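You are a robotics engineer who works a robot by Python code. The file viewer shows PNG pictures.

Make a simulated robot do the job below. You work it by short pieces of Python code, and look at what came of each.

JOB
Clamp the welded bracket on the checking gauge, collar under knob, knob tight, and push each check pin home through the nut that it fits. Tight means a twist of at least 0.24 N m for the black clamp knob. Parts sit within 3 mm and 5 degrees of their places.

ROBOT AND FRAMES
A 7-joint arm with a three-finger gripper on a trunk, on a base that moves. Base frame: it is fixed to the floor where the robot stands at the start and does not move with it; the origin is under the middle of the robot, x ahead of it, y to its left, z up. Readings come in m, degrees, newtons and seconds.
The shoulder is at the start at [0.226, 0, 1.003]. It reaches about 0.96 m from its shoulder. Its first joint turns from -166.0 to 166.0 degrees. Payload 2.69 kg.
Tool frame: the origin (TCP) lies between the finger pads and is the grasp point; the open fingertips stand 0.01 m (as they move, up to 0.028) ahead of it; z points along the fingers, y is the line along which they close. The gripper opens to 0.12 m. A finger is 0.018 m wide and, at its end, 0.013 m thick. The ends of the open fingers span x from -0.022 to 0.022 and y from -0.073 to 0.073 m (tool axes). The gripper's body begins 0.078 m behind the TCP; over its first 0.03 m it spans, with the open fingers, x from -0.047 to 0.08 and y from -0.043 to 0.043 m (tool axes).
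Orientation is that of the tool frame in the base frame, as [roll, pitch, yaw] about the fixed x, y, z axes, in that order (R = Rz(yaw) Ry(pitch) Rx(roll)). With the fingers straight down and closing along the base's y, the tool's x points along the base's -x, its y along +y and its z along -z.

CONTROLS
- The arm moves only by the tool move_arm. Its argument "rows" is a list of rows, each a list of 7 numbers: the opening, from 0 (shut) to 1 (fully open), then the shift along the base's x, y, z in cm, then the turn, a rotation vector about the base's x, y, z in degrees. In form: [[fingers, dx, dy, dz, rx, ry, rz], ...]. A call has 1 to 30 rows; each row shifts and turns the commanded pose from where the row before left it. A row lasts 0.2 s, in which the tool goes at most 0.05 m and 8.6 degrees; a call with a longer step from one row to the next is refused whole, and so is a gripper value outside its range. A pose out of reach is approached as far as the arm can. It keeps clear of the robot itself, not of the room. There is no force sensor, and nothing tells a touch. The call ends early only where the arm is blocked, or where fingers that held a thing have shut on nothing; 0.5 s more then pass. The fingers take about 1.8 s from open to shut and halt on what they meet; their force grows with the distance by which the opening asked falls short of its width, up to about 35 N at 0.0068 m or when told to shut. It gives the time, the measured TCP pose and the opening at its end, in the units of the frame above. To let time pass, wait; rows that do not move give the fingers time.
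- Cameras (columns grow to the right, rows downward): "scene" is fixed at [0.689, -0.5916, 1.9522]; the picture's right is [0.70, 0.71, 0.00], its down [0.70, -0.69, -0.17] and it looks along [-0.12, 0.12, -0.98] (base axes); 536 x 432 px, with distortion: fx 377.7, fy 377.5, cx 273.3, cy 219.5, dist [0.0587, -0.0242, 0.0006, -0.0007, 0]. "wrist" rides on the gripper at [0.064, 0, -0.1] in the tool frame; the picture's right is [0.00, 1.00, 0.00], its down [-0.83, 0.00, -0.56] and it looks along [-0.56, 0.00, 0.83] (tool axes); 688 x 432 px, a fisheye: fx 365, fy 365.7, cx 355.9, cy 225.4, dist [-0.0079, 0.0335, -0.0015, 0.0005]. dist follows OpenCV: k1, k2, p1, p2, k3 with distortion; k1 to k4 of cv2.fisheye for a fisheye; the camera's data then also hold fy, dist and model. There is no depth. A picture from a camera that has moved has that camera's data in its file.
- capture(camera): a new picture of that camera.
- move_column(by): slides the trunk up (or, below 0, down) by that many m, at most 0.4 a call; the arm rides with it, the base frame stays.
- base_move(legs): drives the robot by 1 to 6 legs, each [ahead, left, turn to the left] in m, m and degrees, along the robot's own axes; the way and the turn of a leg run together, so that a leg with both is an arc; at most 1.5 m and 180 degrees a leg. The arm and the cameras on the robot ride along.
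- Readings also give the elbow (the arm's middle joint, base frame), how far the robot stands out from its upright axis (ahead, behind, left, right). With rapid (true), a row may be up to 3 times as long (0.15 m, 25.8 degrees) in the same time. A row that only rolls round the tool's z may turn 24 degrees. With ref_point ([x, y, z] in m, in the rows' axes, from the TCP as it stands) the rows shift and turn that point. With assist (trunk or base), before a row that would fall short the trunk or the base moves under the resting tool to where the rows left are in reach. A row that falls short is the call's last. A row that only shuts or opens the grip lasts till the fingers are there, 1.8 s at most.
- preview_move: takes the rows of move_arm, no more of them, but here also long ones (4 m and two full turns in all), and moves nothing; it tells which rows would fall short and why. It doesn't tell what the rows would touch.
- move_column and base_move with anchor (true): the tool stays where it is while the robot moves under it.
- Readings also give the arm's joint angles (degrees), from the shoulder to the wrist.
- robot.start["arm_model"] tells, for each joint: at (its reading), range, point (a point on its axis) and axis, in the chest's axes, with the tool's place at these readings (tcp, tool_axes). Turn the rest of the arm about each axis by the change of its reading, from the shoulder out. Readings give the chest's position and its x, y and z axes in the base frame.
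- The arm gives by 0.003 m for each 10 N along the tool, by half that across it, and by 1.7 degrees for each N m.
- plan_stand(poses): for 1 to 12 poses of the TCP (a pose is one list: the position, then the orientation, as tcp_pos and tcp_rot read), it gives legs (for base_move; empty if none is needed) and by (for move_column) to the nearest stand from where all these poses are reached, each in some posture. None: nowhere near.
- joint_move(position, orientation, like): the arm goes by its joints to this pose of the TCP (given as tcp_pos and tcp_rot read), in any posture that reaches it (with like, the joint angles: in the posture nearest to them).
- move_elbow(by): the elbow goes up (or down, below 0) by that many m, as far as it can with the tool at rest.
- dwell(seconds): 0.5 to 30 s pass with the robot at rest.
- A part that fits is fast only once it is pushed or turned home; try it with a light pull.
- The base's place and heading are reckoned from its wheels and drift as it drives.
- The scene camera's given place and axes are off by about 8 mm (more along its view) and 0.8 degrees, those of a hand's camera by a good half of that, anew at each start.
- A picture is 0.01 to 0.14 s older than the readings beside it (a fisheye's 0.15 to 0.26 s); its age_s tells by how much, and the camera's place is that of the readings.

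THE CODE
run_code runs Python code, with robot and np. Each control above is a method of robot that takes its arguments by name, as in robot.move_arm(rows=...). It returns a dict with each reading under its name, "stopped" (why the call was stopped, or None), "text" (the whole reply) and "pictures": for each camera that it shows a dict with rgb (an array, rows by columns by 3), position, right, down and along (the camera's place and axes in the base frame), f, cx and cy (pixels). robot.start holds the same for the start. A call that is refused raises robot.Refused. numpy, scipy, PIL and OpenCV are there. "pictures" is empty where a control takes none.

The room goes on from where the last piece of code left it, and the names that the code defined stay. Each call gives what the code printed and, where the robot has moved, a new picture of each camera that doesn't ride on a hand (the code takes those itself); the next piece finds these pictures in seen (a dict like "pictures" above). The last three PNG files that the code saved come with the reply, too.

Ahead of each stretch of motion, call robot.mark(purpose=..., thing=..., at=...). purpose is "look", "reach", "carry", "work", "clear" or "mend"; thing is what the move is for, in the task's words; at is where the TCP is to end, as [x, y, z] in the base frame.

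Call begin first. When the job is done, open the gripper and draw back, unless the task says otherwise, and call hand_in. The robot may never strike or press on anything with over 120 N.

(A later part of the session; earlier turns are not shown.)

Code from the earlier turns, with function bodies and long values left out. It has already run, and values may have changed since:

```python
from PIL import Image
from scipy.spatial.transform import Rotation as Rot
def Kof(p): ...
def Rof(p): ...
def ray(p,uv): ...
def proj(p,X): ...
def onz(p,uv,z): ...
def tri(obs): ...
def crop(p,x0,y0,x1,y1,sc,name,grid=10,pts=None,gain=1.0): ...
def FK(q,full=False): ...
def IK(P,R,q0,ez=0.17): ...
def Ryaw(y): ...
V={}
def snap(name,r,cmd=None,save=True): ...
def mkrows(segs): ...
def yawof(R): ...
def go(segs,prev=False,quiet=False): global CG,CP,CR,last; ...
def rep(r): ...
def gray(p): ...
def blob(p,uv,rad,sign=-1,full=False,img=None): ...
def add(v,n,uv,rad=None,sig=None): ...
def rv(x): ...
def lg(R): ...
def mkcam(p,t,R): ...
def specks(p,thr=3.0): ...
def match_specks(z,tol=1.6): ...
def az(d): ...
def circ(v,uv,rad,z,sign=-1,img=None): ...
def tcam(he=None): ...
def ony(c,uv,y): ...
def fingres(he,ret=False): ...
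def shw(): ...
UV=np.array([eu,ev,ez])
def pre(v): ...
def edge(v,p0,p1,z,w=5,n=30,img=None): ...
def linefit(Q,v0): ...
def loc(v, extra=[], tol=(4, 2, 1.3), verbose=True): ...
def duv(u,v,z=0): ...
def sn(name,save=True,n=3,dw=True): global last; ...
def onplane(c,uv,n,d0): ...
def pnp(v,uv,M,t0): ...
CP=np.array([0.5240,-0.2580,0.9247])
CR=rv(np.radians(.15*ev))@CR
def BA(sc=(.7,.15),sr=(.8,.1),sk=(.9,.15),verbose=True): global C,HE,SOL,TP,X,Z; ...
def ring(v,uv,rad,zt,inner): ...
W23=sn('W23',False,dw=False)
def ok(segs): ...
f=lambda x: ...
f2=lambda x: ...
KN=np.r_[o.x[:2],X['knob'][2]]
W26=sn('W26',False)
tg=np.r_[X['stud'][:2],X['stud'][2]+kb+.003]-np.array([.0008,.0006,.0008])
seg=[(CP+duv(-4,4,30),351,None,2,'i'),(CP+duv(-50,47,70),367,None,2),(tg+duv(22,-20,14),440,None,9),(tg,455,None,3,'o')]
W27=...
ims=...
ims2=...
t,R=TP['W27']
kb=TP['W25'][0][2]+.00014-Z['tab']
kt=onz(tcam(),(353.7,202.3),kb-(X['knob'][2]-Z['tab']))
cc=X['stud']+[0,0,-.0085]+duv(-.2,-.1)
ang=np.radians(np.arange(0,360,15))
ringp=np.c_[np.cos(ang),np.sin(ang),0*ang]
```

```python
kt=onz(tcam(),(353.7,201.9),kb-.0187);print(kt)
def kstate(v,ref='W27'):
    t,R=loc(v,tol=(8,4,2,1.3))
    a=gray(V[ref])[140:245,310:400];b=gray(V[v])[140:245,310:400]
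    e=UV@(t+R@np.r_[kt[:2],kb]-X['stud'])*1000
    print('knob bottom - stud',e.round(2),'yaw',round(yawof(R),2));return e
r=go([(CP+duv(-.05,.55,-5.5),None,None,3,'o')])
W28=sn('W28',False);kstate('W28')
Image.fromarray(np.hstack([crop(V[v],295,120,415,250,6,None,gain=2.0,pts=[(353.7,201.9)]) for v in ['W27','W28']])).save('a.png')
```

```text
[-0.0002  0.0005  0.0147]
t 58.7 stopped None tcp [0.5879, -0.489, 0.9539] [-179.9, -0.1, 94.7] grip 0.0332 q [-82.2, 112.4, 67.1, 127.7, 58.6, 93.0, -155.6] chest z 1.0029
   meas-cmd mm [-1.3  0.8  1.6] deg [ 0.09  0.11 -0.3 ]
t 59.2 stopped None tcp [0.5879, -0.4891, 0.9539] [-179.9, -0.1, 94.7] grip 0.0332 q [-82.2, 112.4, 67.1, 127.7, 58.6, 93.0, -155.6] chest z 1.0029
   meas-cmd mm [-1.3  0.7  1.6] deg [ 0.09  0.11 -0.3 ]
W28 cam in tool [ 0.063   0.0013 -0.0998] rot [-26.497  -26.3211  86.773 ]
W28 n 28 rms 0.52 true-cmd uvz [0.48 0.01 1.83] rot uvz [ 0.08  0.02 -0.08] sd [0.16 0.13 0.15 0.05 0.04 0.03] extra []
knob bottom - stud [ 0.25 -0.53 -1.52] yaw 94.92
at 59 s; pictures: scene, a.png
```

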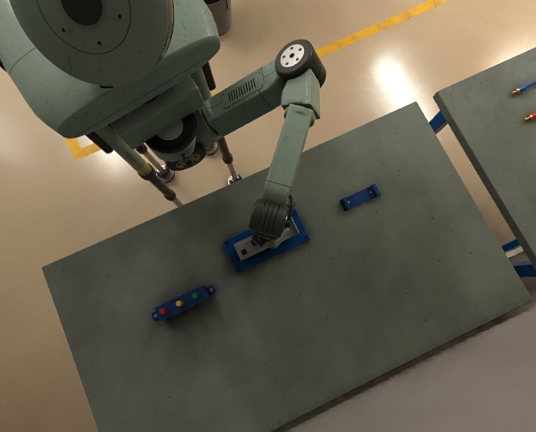

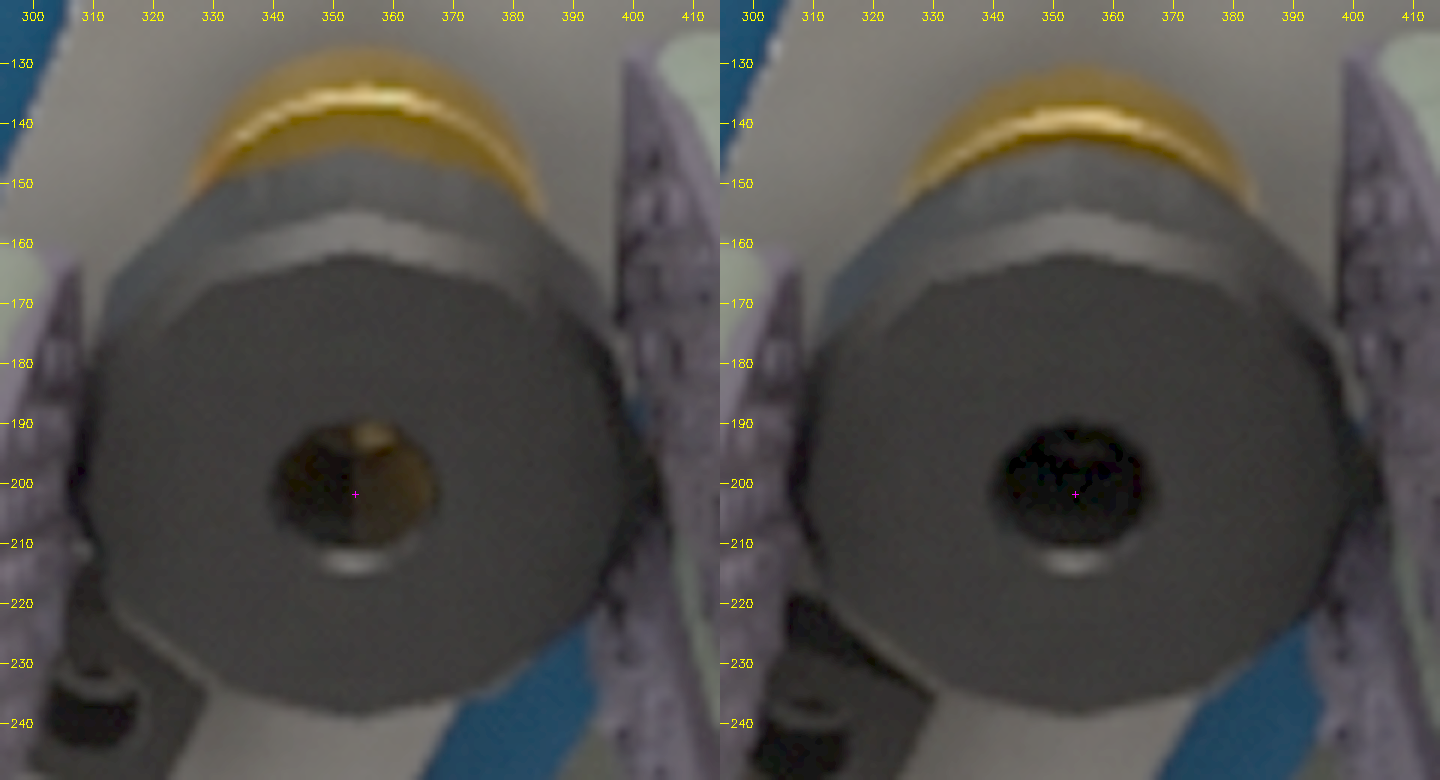

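```python
robot.mark(purpose='work',thing='black clamp knob',at=list(CP+duv(0,0,-7)))
r=go([(CP+duv(.2,.5,-2),89,None,2),(None,-25,None,6,'io')])
W29=sn('W29',False);kstate('W29')
Image.fromarray(np.hstack([crop(V[v],295,120,415,250,6,None,gain=2.0,pts=[(353.7,201.9)]) for v in ['W28','W29']])).save('a.png')
crop(W29,0,0,688,432,2,'b.png',grid=50,gain=1.3);
```

```text
t 61.3 stopped None tcp [0.5915, -0.489, 0.9531] [-179.8, 0.0, -24.9] grip 0.0326 q [-78.5, 104.8, 64.3, 127.6, 62.4, 100.2, -40.1] chest z 1.0024
   meas-cmd mm [1.9 0.4 2.8] deg [ 0.18 -0.08  0.1 ]
t 61.8 stopped None tcp [0.5914, -0.4889, 0.953] [-180.0, -0.2, -24.8] grip 0.0326 q [-78.5, 104.8, 64.3, 127.7, 62.5, 100.1, -40.1] chest z 1.0025
   meas-cmd mm [1.8 0.5 2.7] deg [-0.08 -0.18  0.2 ]
W29 cam in tool [ 0.0638  0.0011 -0.0992] rot [-26.3743 -26.4898  86.9323]
W29 n 9 rms 0.42 true-cmd uvz [0.66 0.13 2.71] rot uvz [ 0.08 -0.16  0.3 ] sd [0.22 0.37 0.18 0.08 0.08 0.05] extra []
knob bottom - stud [-0.09 -0.45 -2.64] yaw 335.3
at 62 s; pictures: scene, a.png, b.png
```

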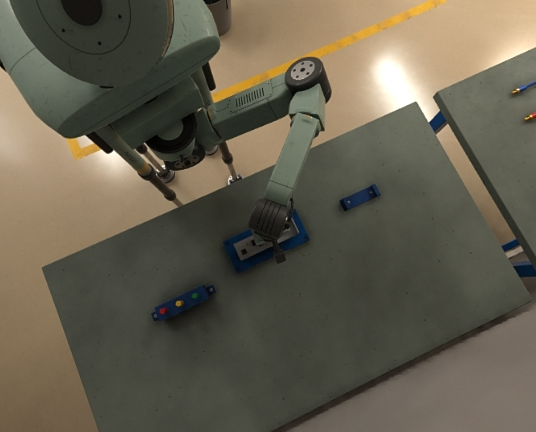

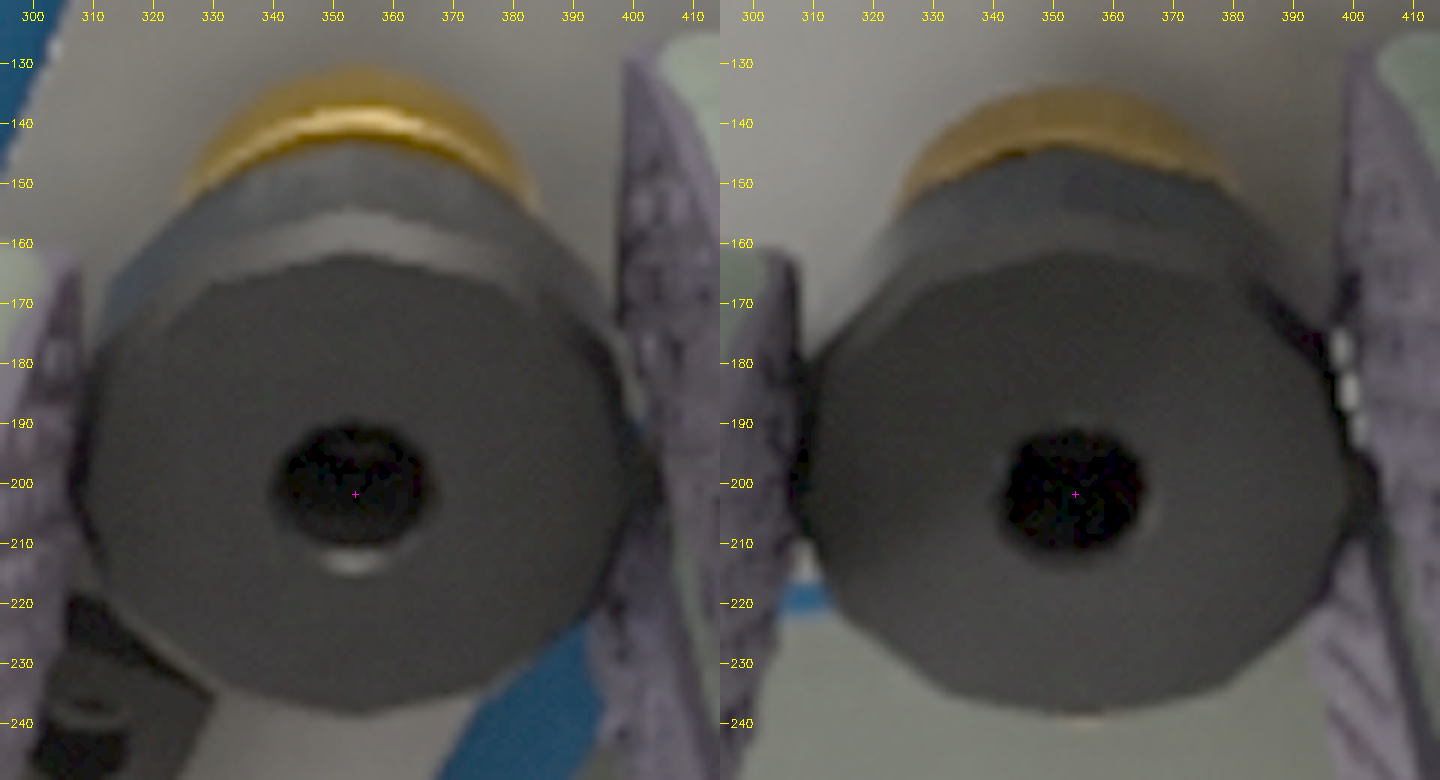

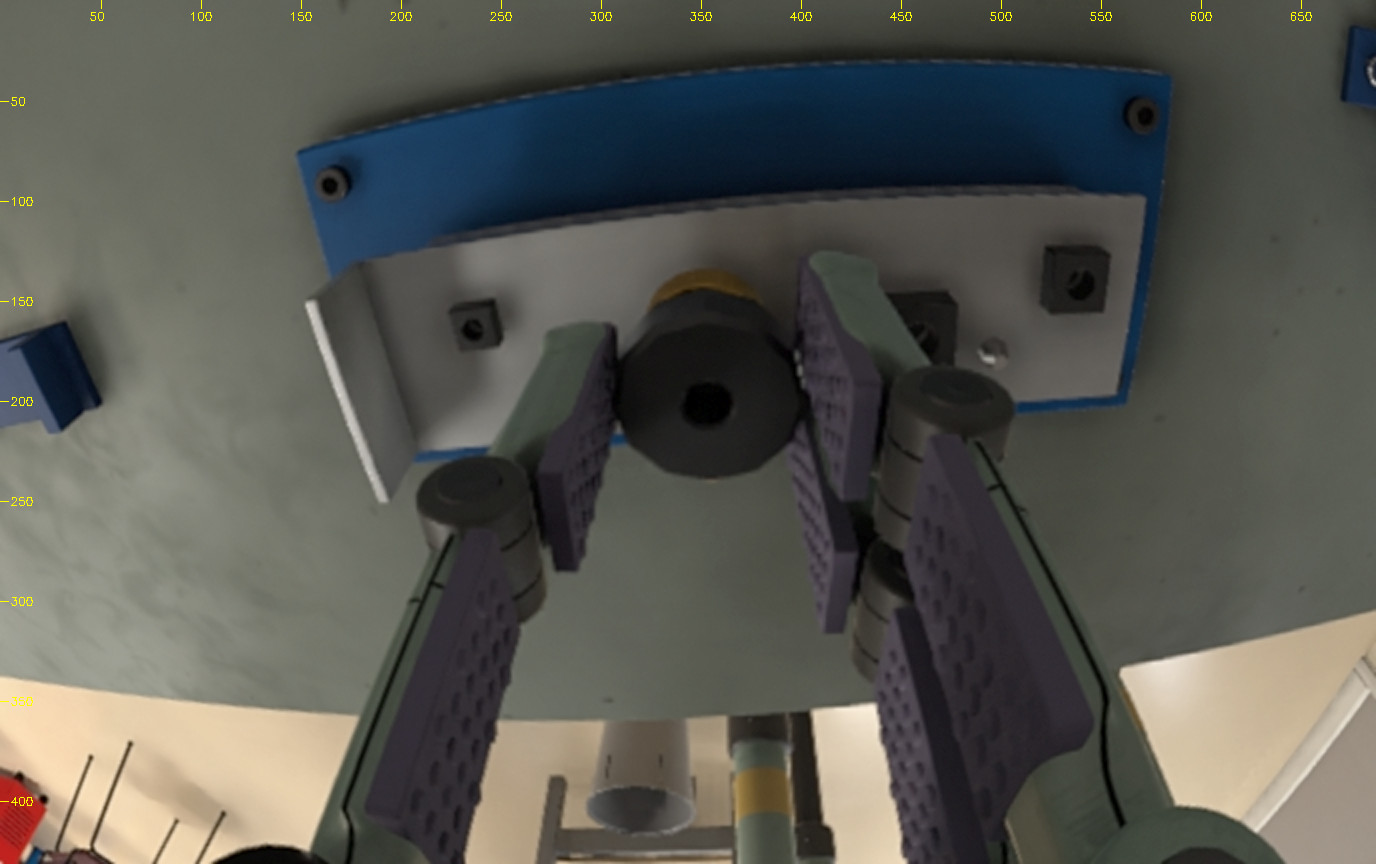

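```python
seg=[(CP+duv(0,.2,-.6),-33,None,1),(None,-148,None,5),(None,-232,None,5,'o')]
go(seg,prev=True)
if ok(seg):
    r=go(seg);print(r['text'])
    W30=sn('W30',False);kstate('W30')
    Image.fromarray(np.hstack([crop(V[v],295,120,415,250,6,None,gain=2.0,pts=[(353.7,201.9)]) for v in ['W29','W30']])).save('a.png')
    crop(W30,0,0,688,432,2,'b.png',grid=50,gain=1.3);
```

```text
11 0.06324555320337176 23.000000000000004
every row is in reach
every row is in reach
t 64.3 stopped None tcp [0.5897, -0.4895, 0.9519] [-179.5, -0.1, 128.3] grip 0.0326 q [-76.5, 100.8, 63.0, 127.6, 63.9, 103.8, 164.9] chest z 1.0023
   meas-cmd mm [ 0.  -0.3  2.2] deg [-0.23  0.45  0.3 ]
time: 64.3
tcp_pos: [0.5897, -0.4895, 0.9519]
tcp_rot: [-179.5, -0.1, 128.3]
grip_width: 0.0326
joint angles: [-76.5, 100.8, 63.0, 127.6, 63.9, 103.8, 164.9]
elbow: [0.4267, -0.1838, 1.0853]
joints allow a turn about the tool's z of: [10.0, -60.0]
trunk travel left (down, up): [-0.58, 0.034]
robot x, y, heading: [0.0376, -0.4533, -10.2]
stands out: [0.604, 0.306, 0.402, 0.306]
chest position: [0.1584, -0.4759, 1.0023]
chest axes: [[0.9851, -0.1722, 0.0002], [0.1722, 0.9851, 0.0002], [-0.0003, -0.0002, 1.0]]
t 64.8 stopped None tcp [0.5897, -0.4895, 0.9519] [-179.5, -0.1, 128.2] grip 0.0326 q [-76.5, 100.8, 63.0, 127.6, 63.9, 103.8, 164.9] chest z 1.0022
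   meas-cmd mm [ 0.  -0.3  2.2] deg [-0.23  0.46  0.2 ]
W30 cam in tool [ 0.0625 -0.0018 -0.0985] rot [-26.5916 -26.3621  86.862 ]
W30 n 24 rms 0.53 true-cmd uvz [ 0.99 -1.02  2.24] rot uvz [-0.32  0.24  0.38] sd [0.17 0.15 0.12 0.05 0.05 0.02] extra []
knob bottom - stud [ 0.72 -0.78 -3.71] yaw 128.38
at 65 s; pictures: scene, a.png, b.png
```

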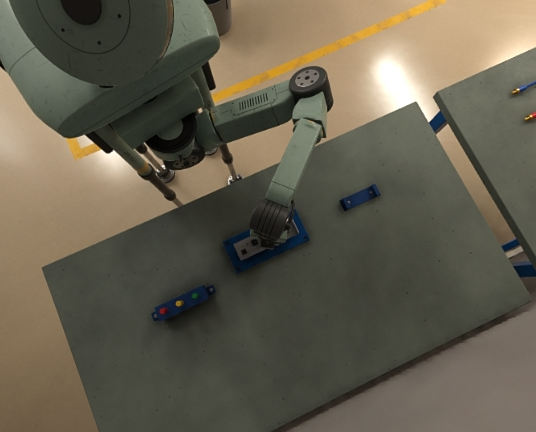

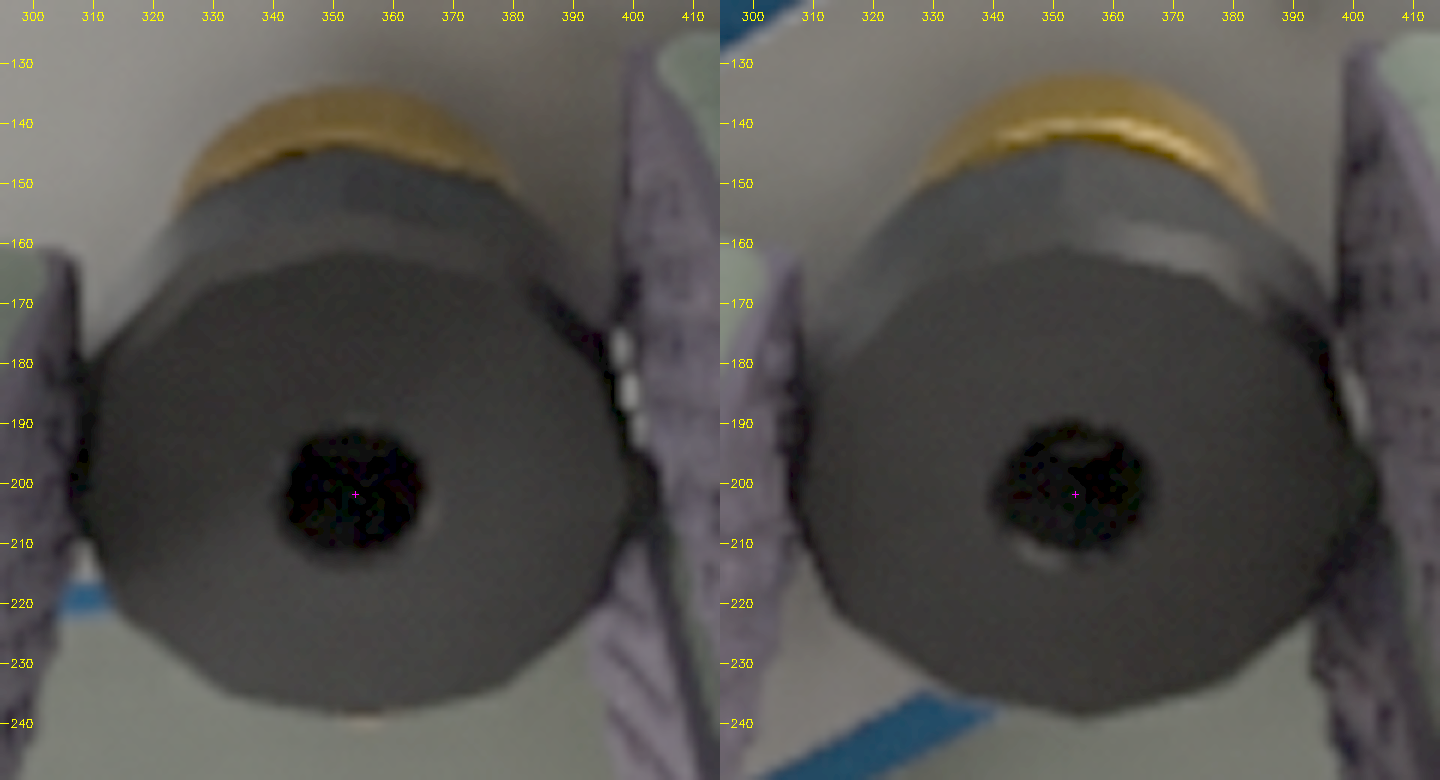

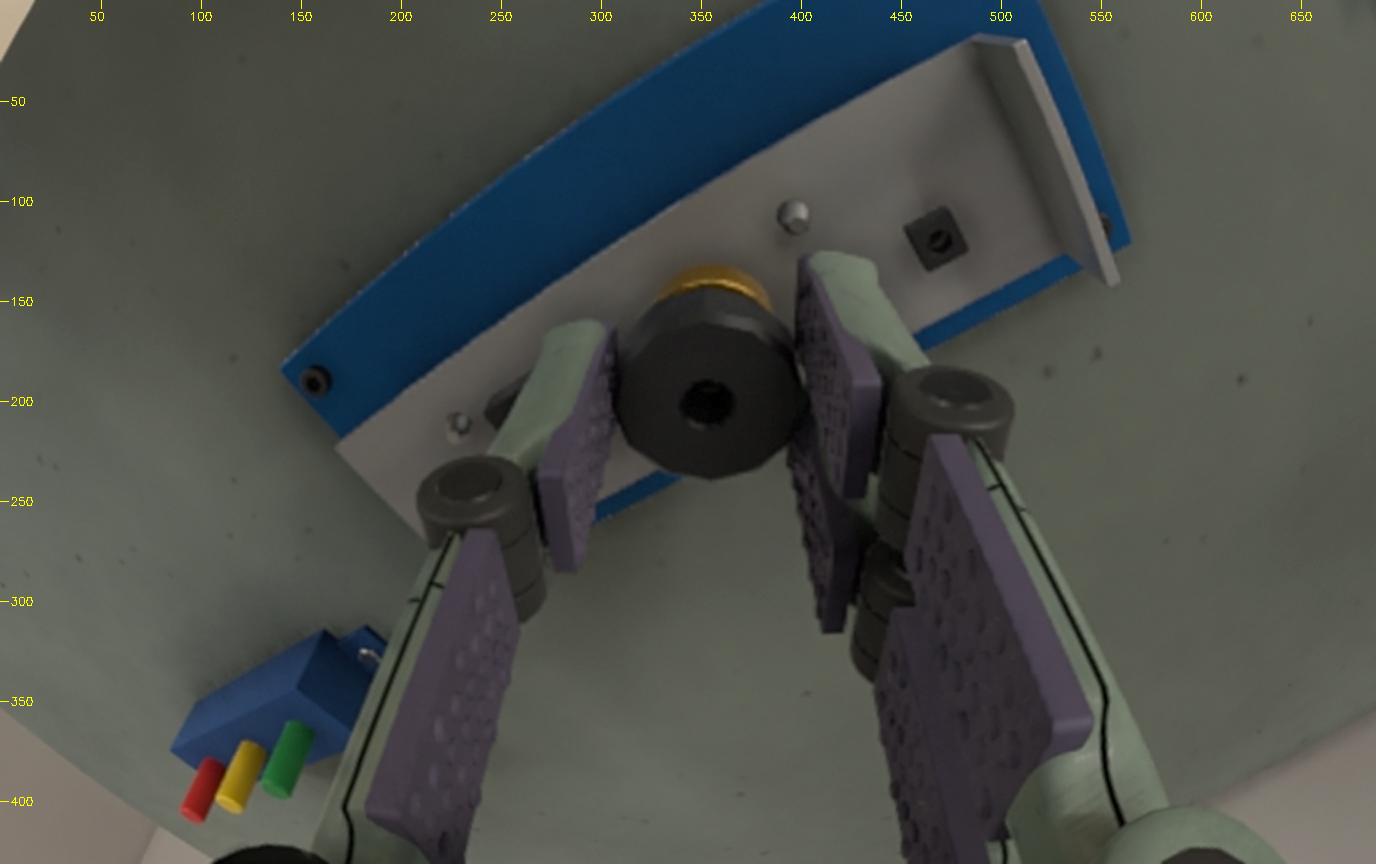

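```python
def turn(deg,dz=0,g=None,n=None):
    # helical stroke as segments, eased at both ends
    n=n or int(np.ceil(abs(deg)/23.5))+1
    w=np.ones(n);w[0]=w[-1]=.5;e=np.cumsum(w)/w.sum();y0=yawof(CR)
    return [(CP+duv(0,0,dz*k),y0+deg*k,g,1) for k in e]
seg=[(None,None,.36,1)]+turn(332,0,.36)
if ok(seg):
    r=go(seg)
    W31=sn('W31',False);kstate('W31')
    Image.fromarray(np.hstack([crop(V[v],295,120,415,250,6,None,gain=2.0,pts=[(353.7,201.9)]) for v in ['W28','W31']])).save('a.png')
```

```text
every row is in reach
t 69.0 stopped None tcp [0.5911, -0.4886, 0.9511] [-180.0, 0.0, 100.1] grip 0.0428 q [-82.4, 112.9, 68.0, 127.9, 58.8, 92.0, -160.6] chest z 1.0023
   meas-cmd mm [1.4 0.6 1.4] deg [-0.   0.   0.1]
t 69.5 stopped None tcp [0.591, -0.4885, 0.951] [-180.0, 0.0, 100.0] grip 0.0428 q [-82.4, 112.8, 68.0, 127.9, 58.8, 92.0, -160.4] chest z 1.0023
   meas-cmd mm [1.3 0.7 1.3] deg [-0.  0.  0.]
W31 cam in tool [ 0.063  -0.0003 -0.0993] rot [-26.5095 -26.3499  86.9727]
W31 n 32 rms 0.46 true-cmd uvz [0.92 0.1  0.85] rot uvz [0.06 0.01 0.16] sd [0.14 0.1  0.12 0.04 0.03 0.02] extra []
knob bottom - stud [ 0.9   0.3  -5.09] yaw 100.16
at 69 s; pictures: scene, a.png
```

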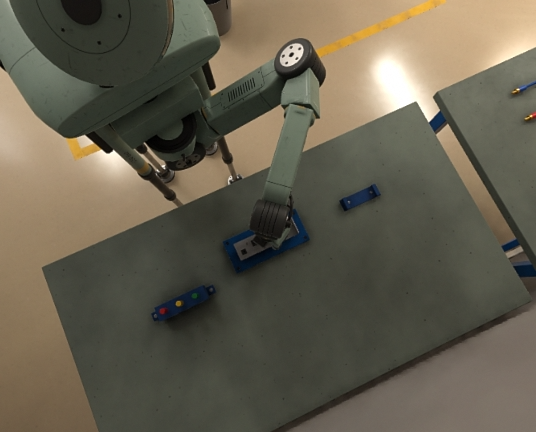

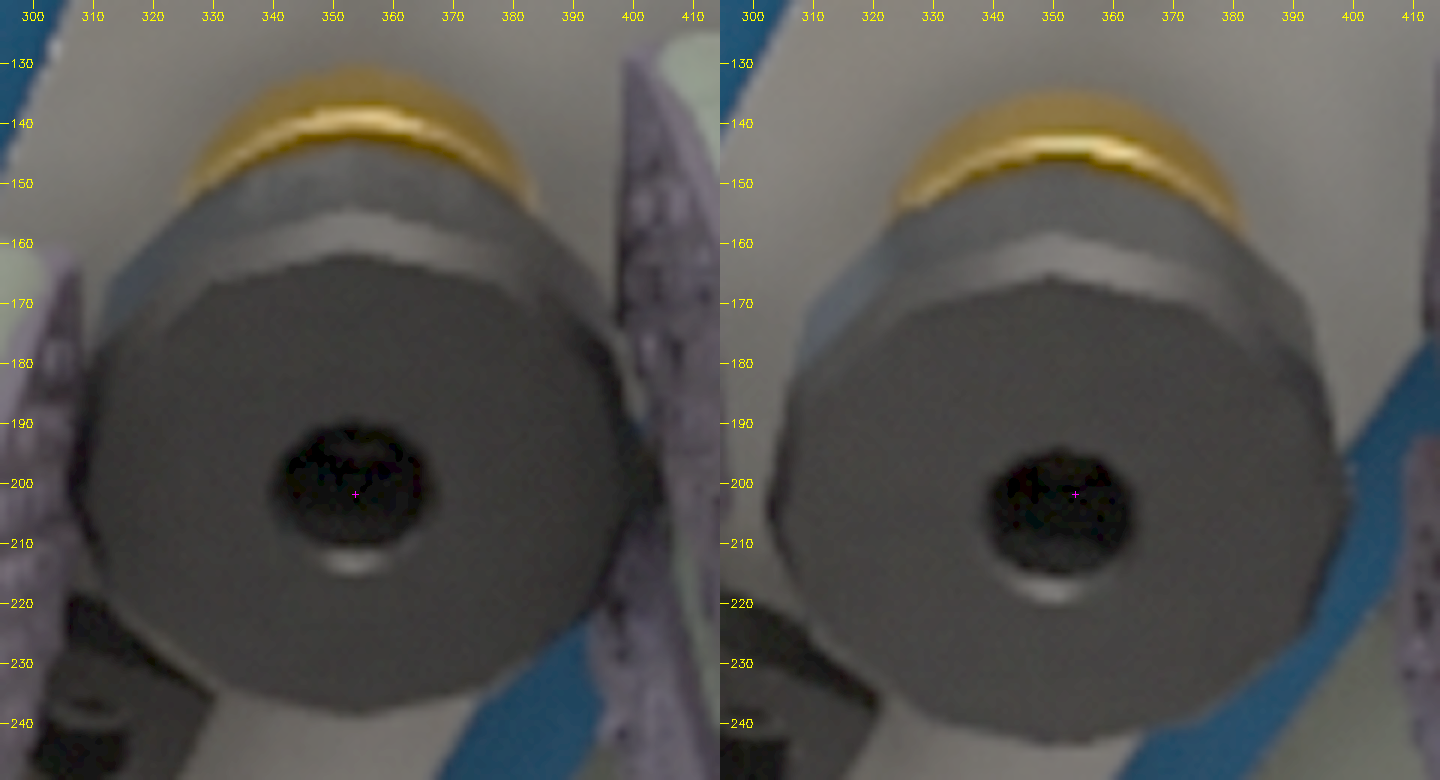

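```python
def stroke(deg,dz,g,sh=(0,0,0)):
    global CP
    P0=CP.copy();CP=CP+duv(*sh);a=turn(deg,dz,g);b=[(CP+duv(0,0,dz),yawof(CR)-8,g,1)]+[(CP+duv(0,0,dz),y,g,1) for y in np.linspace(yawof(CR)-8,yawof(CR)+deg,int(np.ceil((abs(deg)-8)/23.5))+1)[1:]];CP=P0
    pre_=([(CP+duv(*sh),None,.31,1)] if any(sh) else [])+[(None,None,g,1)]
    try: return go(pre_+a)
    except robot.Refused as e:
        print('refused',e);return go(pre_+b)
r=stroke(-330,-1.5,.247,(0,-.5,0))
W32=sn('W32',False);kstate('W32')
Image.fromarray(np.hstack([crop(V[v],295,120,415,250,6,None,gain=2.0,pts=[(353.7,201.9)]) for v in ['W30','W32']])).save('a.png')
```

```text
t 73.9 stopped None tcp [0.5891, -0.4899, 0.9499] [-179.8, -0.2, 129.8] grip 0.0328 q [-75.9, 99.4, 62.6, 127.9, 64.8, 105.0, 162.6] chest z 1.0018
   meas-cmd mm [-0.4 -0.2  1.7] deg [ 0.03  0.28 -0.2 ]
t 74.4 stopped None tcp [0.5891, -0.4899, 0.9499] [-179.8, -0.2, 129.8] grip 0.0328 q [-75.9, 99.3, 62.6, 127.9, 64.8, 105.0, 162.6] chest z 1.0022
   meas-cmd mm [-0.4 -0.2  1.7] deg [ 0.03  0.28 -0.2 ]
W32 cam in tool [ 0.0629  0.0008 -0.0985] rot [-26.5031 -26.4815  86.8827]
W32 n 25 rms 0.59 true-cmd uvz [ 0.72 -0.36  1.22] rot uvz [-0.13  0.23 -0.08] sd [0.15 0.15 0.12 0.04 0.04 0.03] extra []
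knob bottom - stud [ 0.45 -0.5  -6.23] yaw 129.92
at 74 s; pictures: scene, a.png
```

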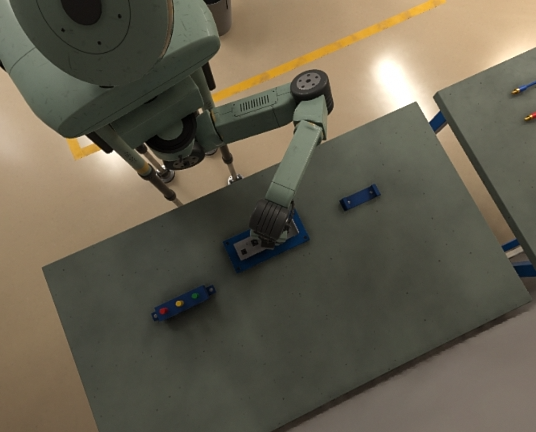

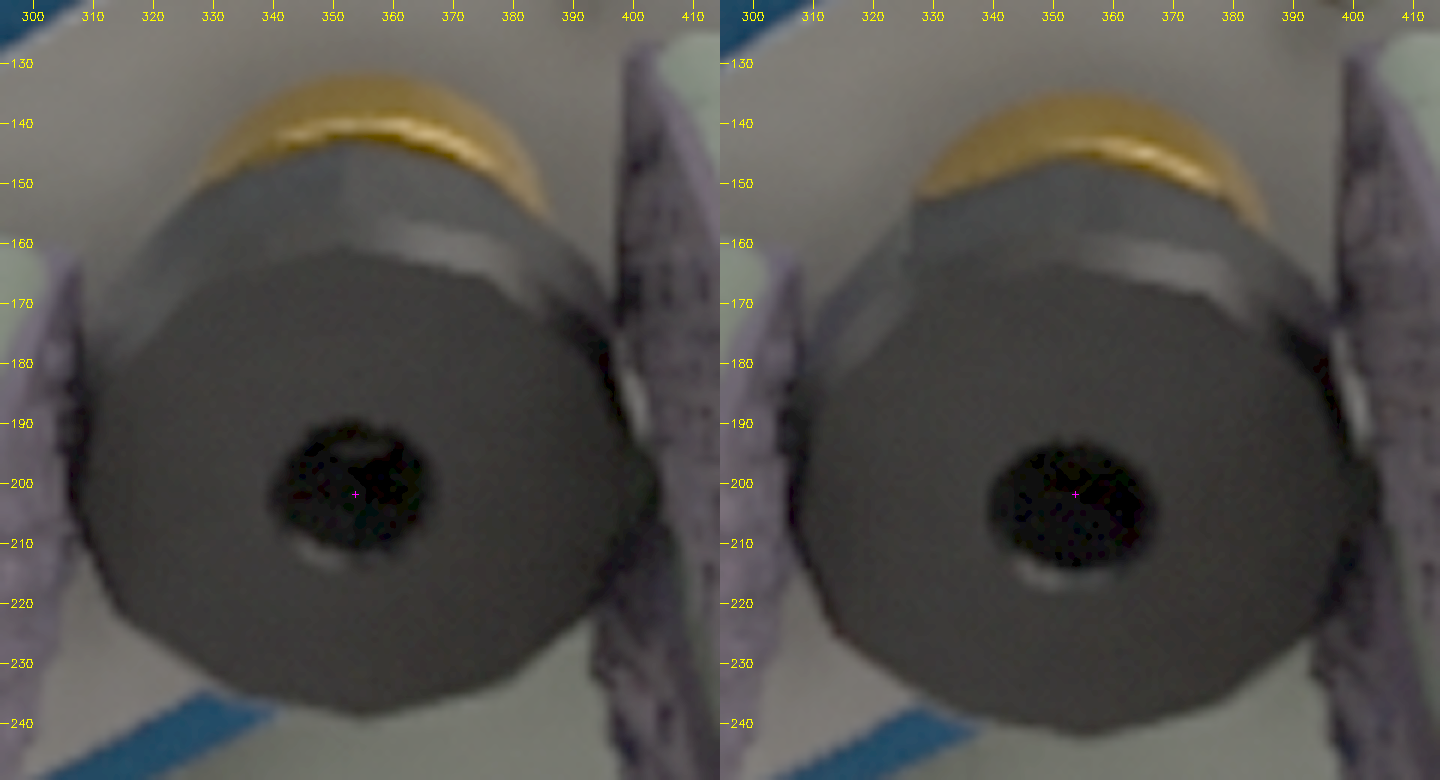

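```python
r=go([(None,None,.36,1)]+turn(331,0,.36))
r=stroke(-330,-1.15,.247)
W33=sn('W33',False);kstate('W33')
Image.fromarray(np.hstack([crop(V[v],295,120,415,250,6,None,gain=2.0,pts=[(353.7,201.9)]) for v in ['W32','W33']])).save('a.png')
```

```text
t 78.5 stopped None tcp [0.5909, -0.4891, 0.9489] [-180.0, 0.0, 101.3] grip 0.0428 q [-81.9, 112.0, 67.6, 127.9, 59.2, 92.9, -162.4] chest z 1.0025
   meas-cmd mm [1.4 0.6 0.7] deg [-0.   0.   0.3]
t 82.6 stopped None tcp [0.5901, -0.4899, 0.9486] [-179.8, 0.0, 130.9] grip 0.0327 q [-77.3, 102.0, 63.9, 128.0, 63.7, 102.2, 162.8] chest z 1.0027
   meas-cmd mm [ 0.6 -0.2  1.5] deg [-0.13  0.15 -0.1 ]
t 83.1 stopped None tcp [0.5901, -0.4899, 0.9486] [-179.8, -0.2, 130.8] grip 0.0327 q [-77.3, 102.0, 63.9, 128.0, 63.7, 102.3, 163.0] chest z 1.0027
   meas-cmd mm [ 0.6 -0.2  1.5] deg [ 0.02  0.28 -0.2 ]
W33 cam in tool [ 0.0645 -0.0008 -0.0984] rot [-26.4961 -26.4823  86.9397]
W33 n 23 rms 0.46 true-cmd uvz [ 1.01 -0.31  1.07] rot uvz [-0.14  0.21 -0.14] sd [0.18 0.17 0.13 0.05 0.04 0.03] extra []
knob bottom - stud [ 0.74 -0.45 -7.53] yaw 130.86
at 83 s; pictures: scene, a.png
```

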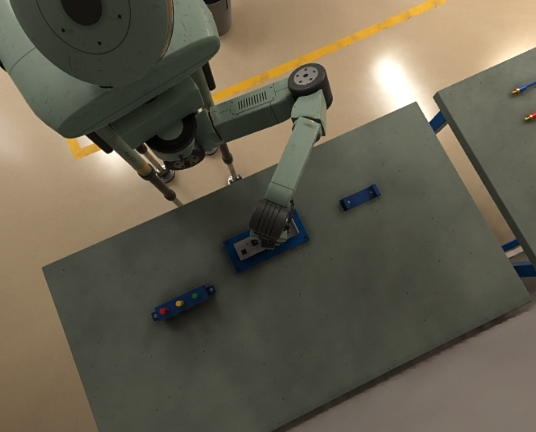

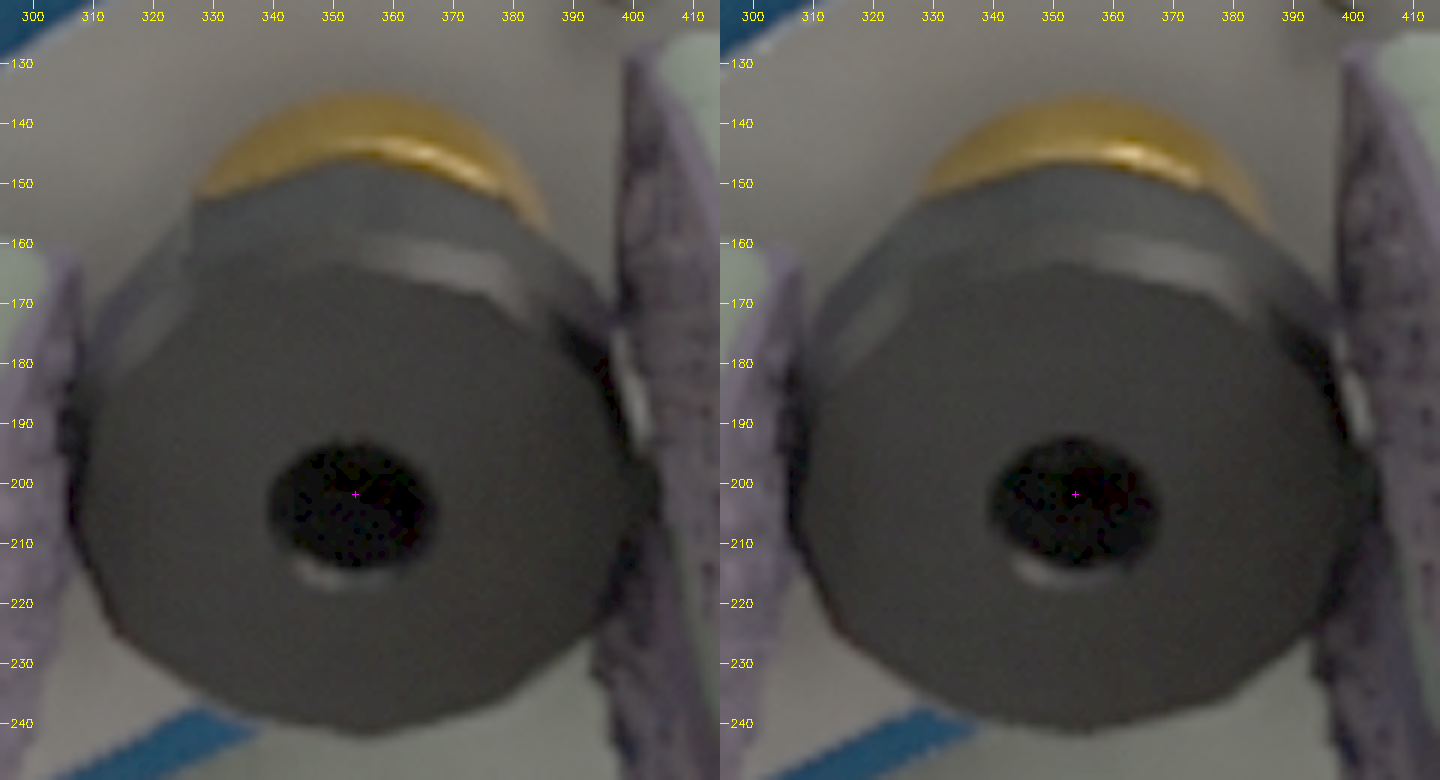

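```python
r=go([(None,None,.36,1)]+turn(331,0,.36))
r=stroke(-330,-1.15,.247)
W34=sn('W34',False);kstate('W34')
Image.fromarray(np.hstack([crop(V[v],295,120,415,250,6,None,gain=2.0,pts=[(353.7,201.9)]) for v in ['W33','W34']])).save('a.png')
```

```text
t 87.2 stopped None tcp [0.5905, -0.4896, 0.9481] [179.9, -0.1, 102.3] grip 0.043 q [-81.8, 111.5, 67.7, 128.1, 59.5, 93.1, -163.5] chest z 1.0026
   meas-cmd mm [1.  0.1 1. ] deg [ 0.12 -0.08  0.3 ]
t 91.3 stopped None tcp [0.5893, -0.4893, 0.9459] [-179.8, 0.0, 131.8] grip 0.0325 q [-77.5, 102.0, 64.2, 128.3, 64.0, 101.7, 162.0] chest z 1.0025
   meas-cmd mm [-0.2  0.4 -0. ] deg [-0.13  0.15 -0.2 ]
t 91.8 stopped None tcp [0.5894, -0.4893, 0.9458] [-179.7, 0.0, 131.7] grip 0.0325 q [-77.5, 101.9, 64.2, 128.2, 63.9, 101.8, 162.2] chest z 1.0025
   meas-cmd mm [-0.1  0.4 -0.1] deg [-0.2   0.22 -0.3 ]
W34 cam in tool [ 0.0632 -0.0008 -0.0988] rot [-26.5051 -26.4982  86.9269]
W34 n 24 rms 0.67 true-cmd uvz [ 1.03 -0.52  0.28] rot uvz [-0.3   0.02 -0.19] sd [0.17 0.15 0.12 0.05 0.04 0.03] extra []
knob bottom - stud [ 0.86 -0.74 -9.46] yaw 131.81
at 92 s; pictures: scene, a.png
```

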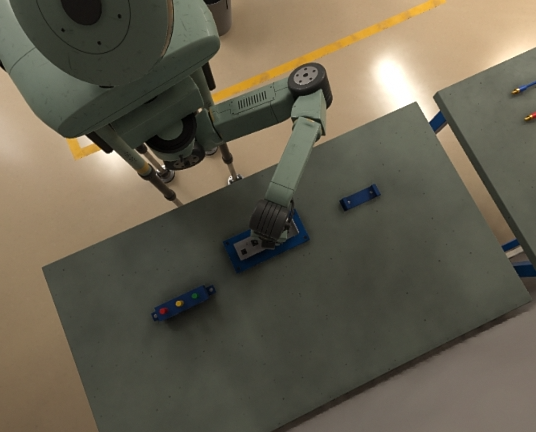

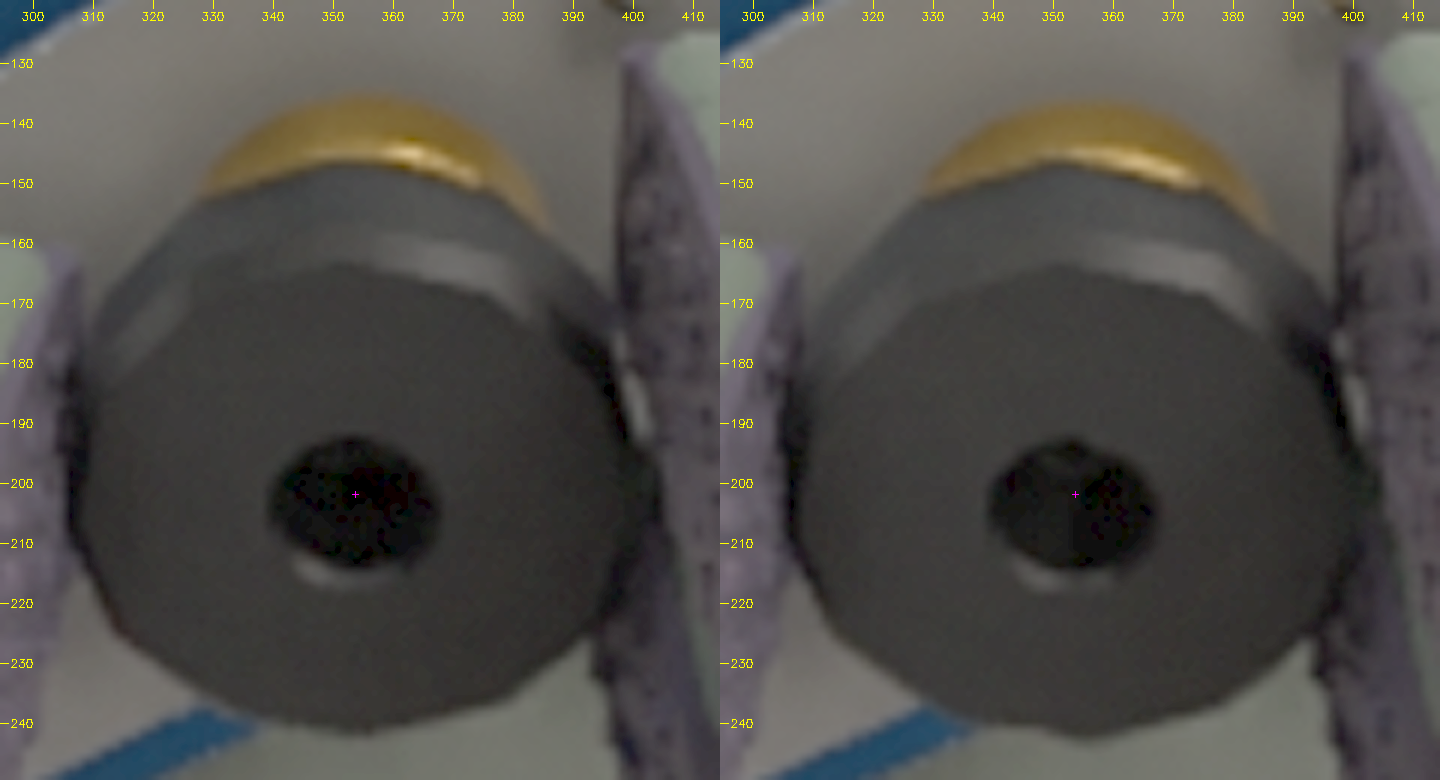

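```python
def lagz(r):
    Rm=Rot.from_euler('xyz',r['tcp_rot'],degrees=True).as_matrix();return np.degrees(lg(Rm@CR.T))[2]
r=go([(None,None,.36,1)]+turn(331,0,.36))
r=stroke(-90,-.4,.247)
tot=90
while lagz(r)<.6 and tot<330 and not r['stopped']:
    r=go(turn(-40,-.17,.247,n=3));tot+=40
print('turned',tot)
W35=sn('W35',False);kstate('W35')
Image.fromarray(np.hstack([crop(V[v],295,120,415,250,6,None,gain=2.0,pts=[(353.7,201.9)]) for v in ['W34','W35']])).save('a.png')
crop(W35,0,0,688,432,2,'b.png',grid=50,gain=1.3);
```

```text
t 96.1 stopped None tcp [0.5914, -0.49, 0.9456] [-179.7, 0.2, 103.4] grip 0.0429 q [-82.5, 113.0, 68.7, 128.1, 58.8, 91.2, -163.7] chest z 1.0025
   meas-cmd mm [ 1.9 -0.3 -0.3] deg [-0.26  0.25  0.4 ]
t 98.2 stopped None tcp [0.5912, -0.4898, 0.9454] [-179.8, 0.2, 13.2] grip 0.0329 q [-78.6, 104.5, 65.5, 128.2, 63.0, 99.4, -78.1] chest z 1.0027
   meas-cmd mm [ 1.7 -0.1 -0.1] deg [0.15 0.24 0.2 ]
t 99.6 stopped None tcp [0.5914, -0.4901, 0.9453] [-179.9, 0.0, -26.8] grip 0.0329 q [-78.2, 103.9, 65.1, 128.3, 63.5, 100.1, -38.6] chest z 1.0027
   meas-cmd mm [ 1.9 -0.4 -0.1] deg [ 0.09 -0.05  0.2 ]
t 100.6 stopped None tcp [0.5915, -0.4904, 0.9453] [-179.9, -0.1, -66.9] grip 0.0329 q [-78.4, 103.7, 64.9, 128.4, 63.5, 100.0, 1.4] chest z 1.0018
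   meas-cmd mm [ 2.  -0.7  0.1] deg [-0.05 -0.13  0.1 ]
t 101.5 stopped None tcp [0.5911, -0.49, 0.9446] [-179.9, -0.4, -107.0] grip 0.0329 q [-78.2, 103.0, 64.8, 128.4, 63.7, 100.3, 41.5] chest z 1.003
   meas-cmd mm [ 1.6 -0.3 -0.4] deg [-0.41  0.02  0.  ]
t 102.5 stopped None tcp [0.5908, -0.4901, 0.9446] [-179.5, -0.4, -147.0] grip 0.0329 q [-78.7, 103.9, 65.2, 128.4, 63.2, 99.4, 82.0] chest z 1.003
   meas-cmd mm [ 1.3 -0.4 -0.3] deg [-0.64  0.06  0.  ]
t 103.4 stopped None tcp [0.5903, -0.4908, 0.9451] [-179.7, 0.2, 173.2] grip 0.0329 q [-78.7, 103.9, 65.0, 128.4, 63.2, 99.6, 121.6] chest z 1.0017
   meas-cmd mm [ 0.8 -1.1  0.4] deg [-0.32 -0.16  0.2 ]
t 104.3 stopped None tcp [0.5902, -0.4906, 0.9451] [-179.6, -0.2, 132.9] grip 0.0329 q [-76.4, 99.8, 63.5, 128.2, 64.9, 103.9, 159.9] chest z 1.0035
   meas-cmd mm [ 0.7 -0.9  0.6] deg [-0.13  0.43 -0.1 ]
turned 330
t 104.8 stopped None tcp [0.5902, -0.4907, 0.9451] [-179.6, -0.2, 132.9] grip 0.0329 q [-76.4, 99.8, 63.5, 128.2, 64.9, 103.9, 159.9] chest z 1.0035
   meas-cmd mm [ 0.7 -1.   0.6] deg [-0.13  0.43 -0.1 ]
W35 cam in tool [ 0.0636 -0.0007 -0.0984] rot [-26.6224 -26.4508  87.0013]
W35 n 24 rms 0.47 true-cmd uvz [ 1.09 -0.52  0.74] rot uvz [-0.3   0.29 -0.  ] sd [0.15 0.16 0.13 0.05 0.04 0.03] extra []
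knob bottom - stud [  0.77  -0.74 -10.43] yaw 133.0
at 105 s; pictures: scene, a.png, b.png
```

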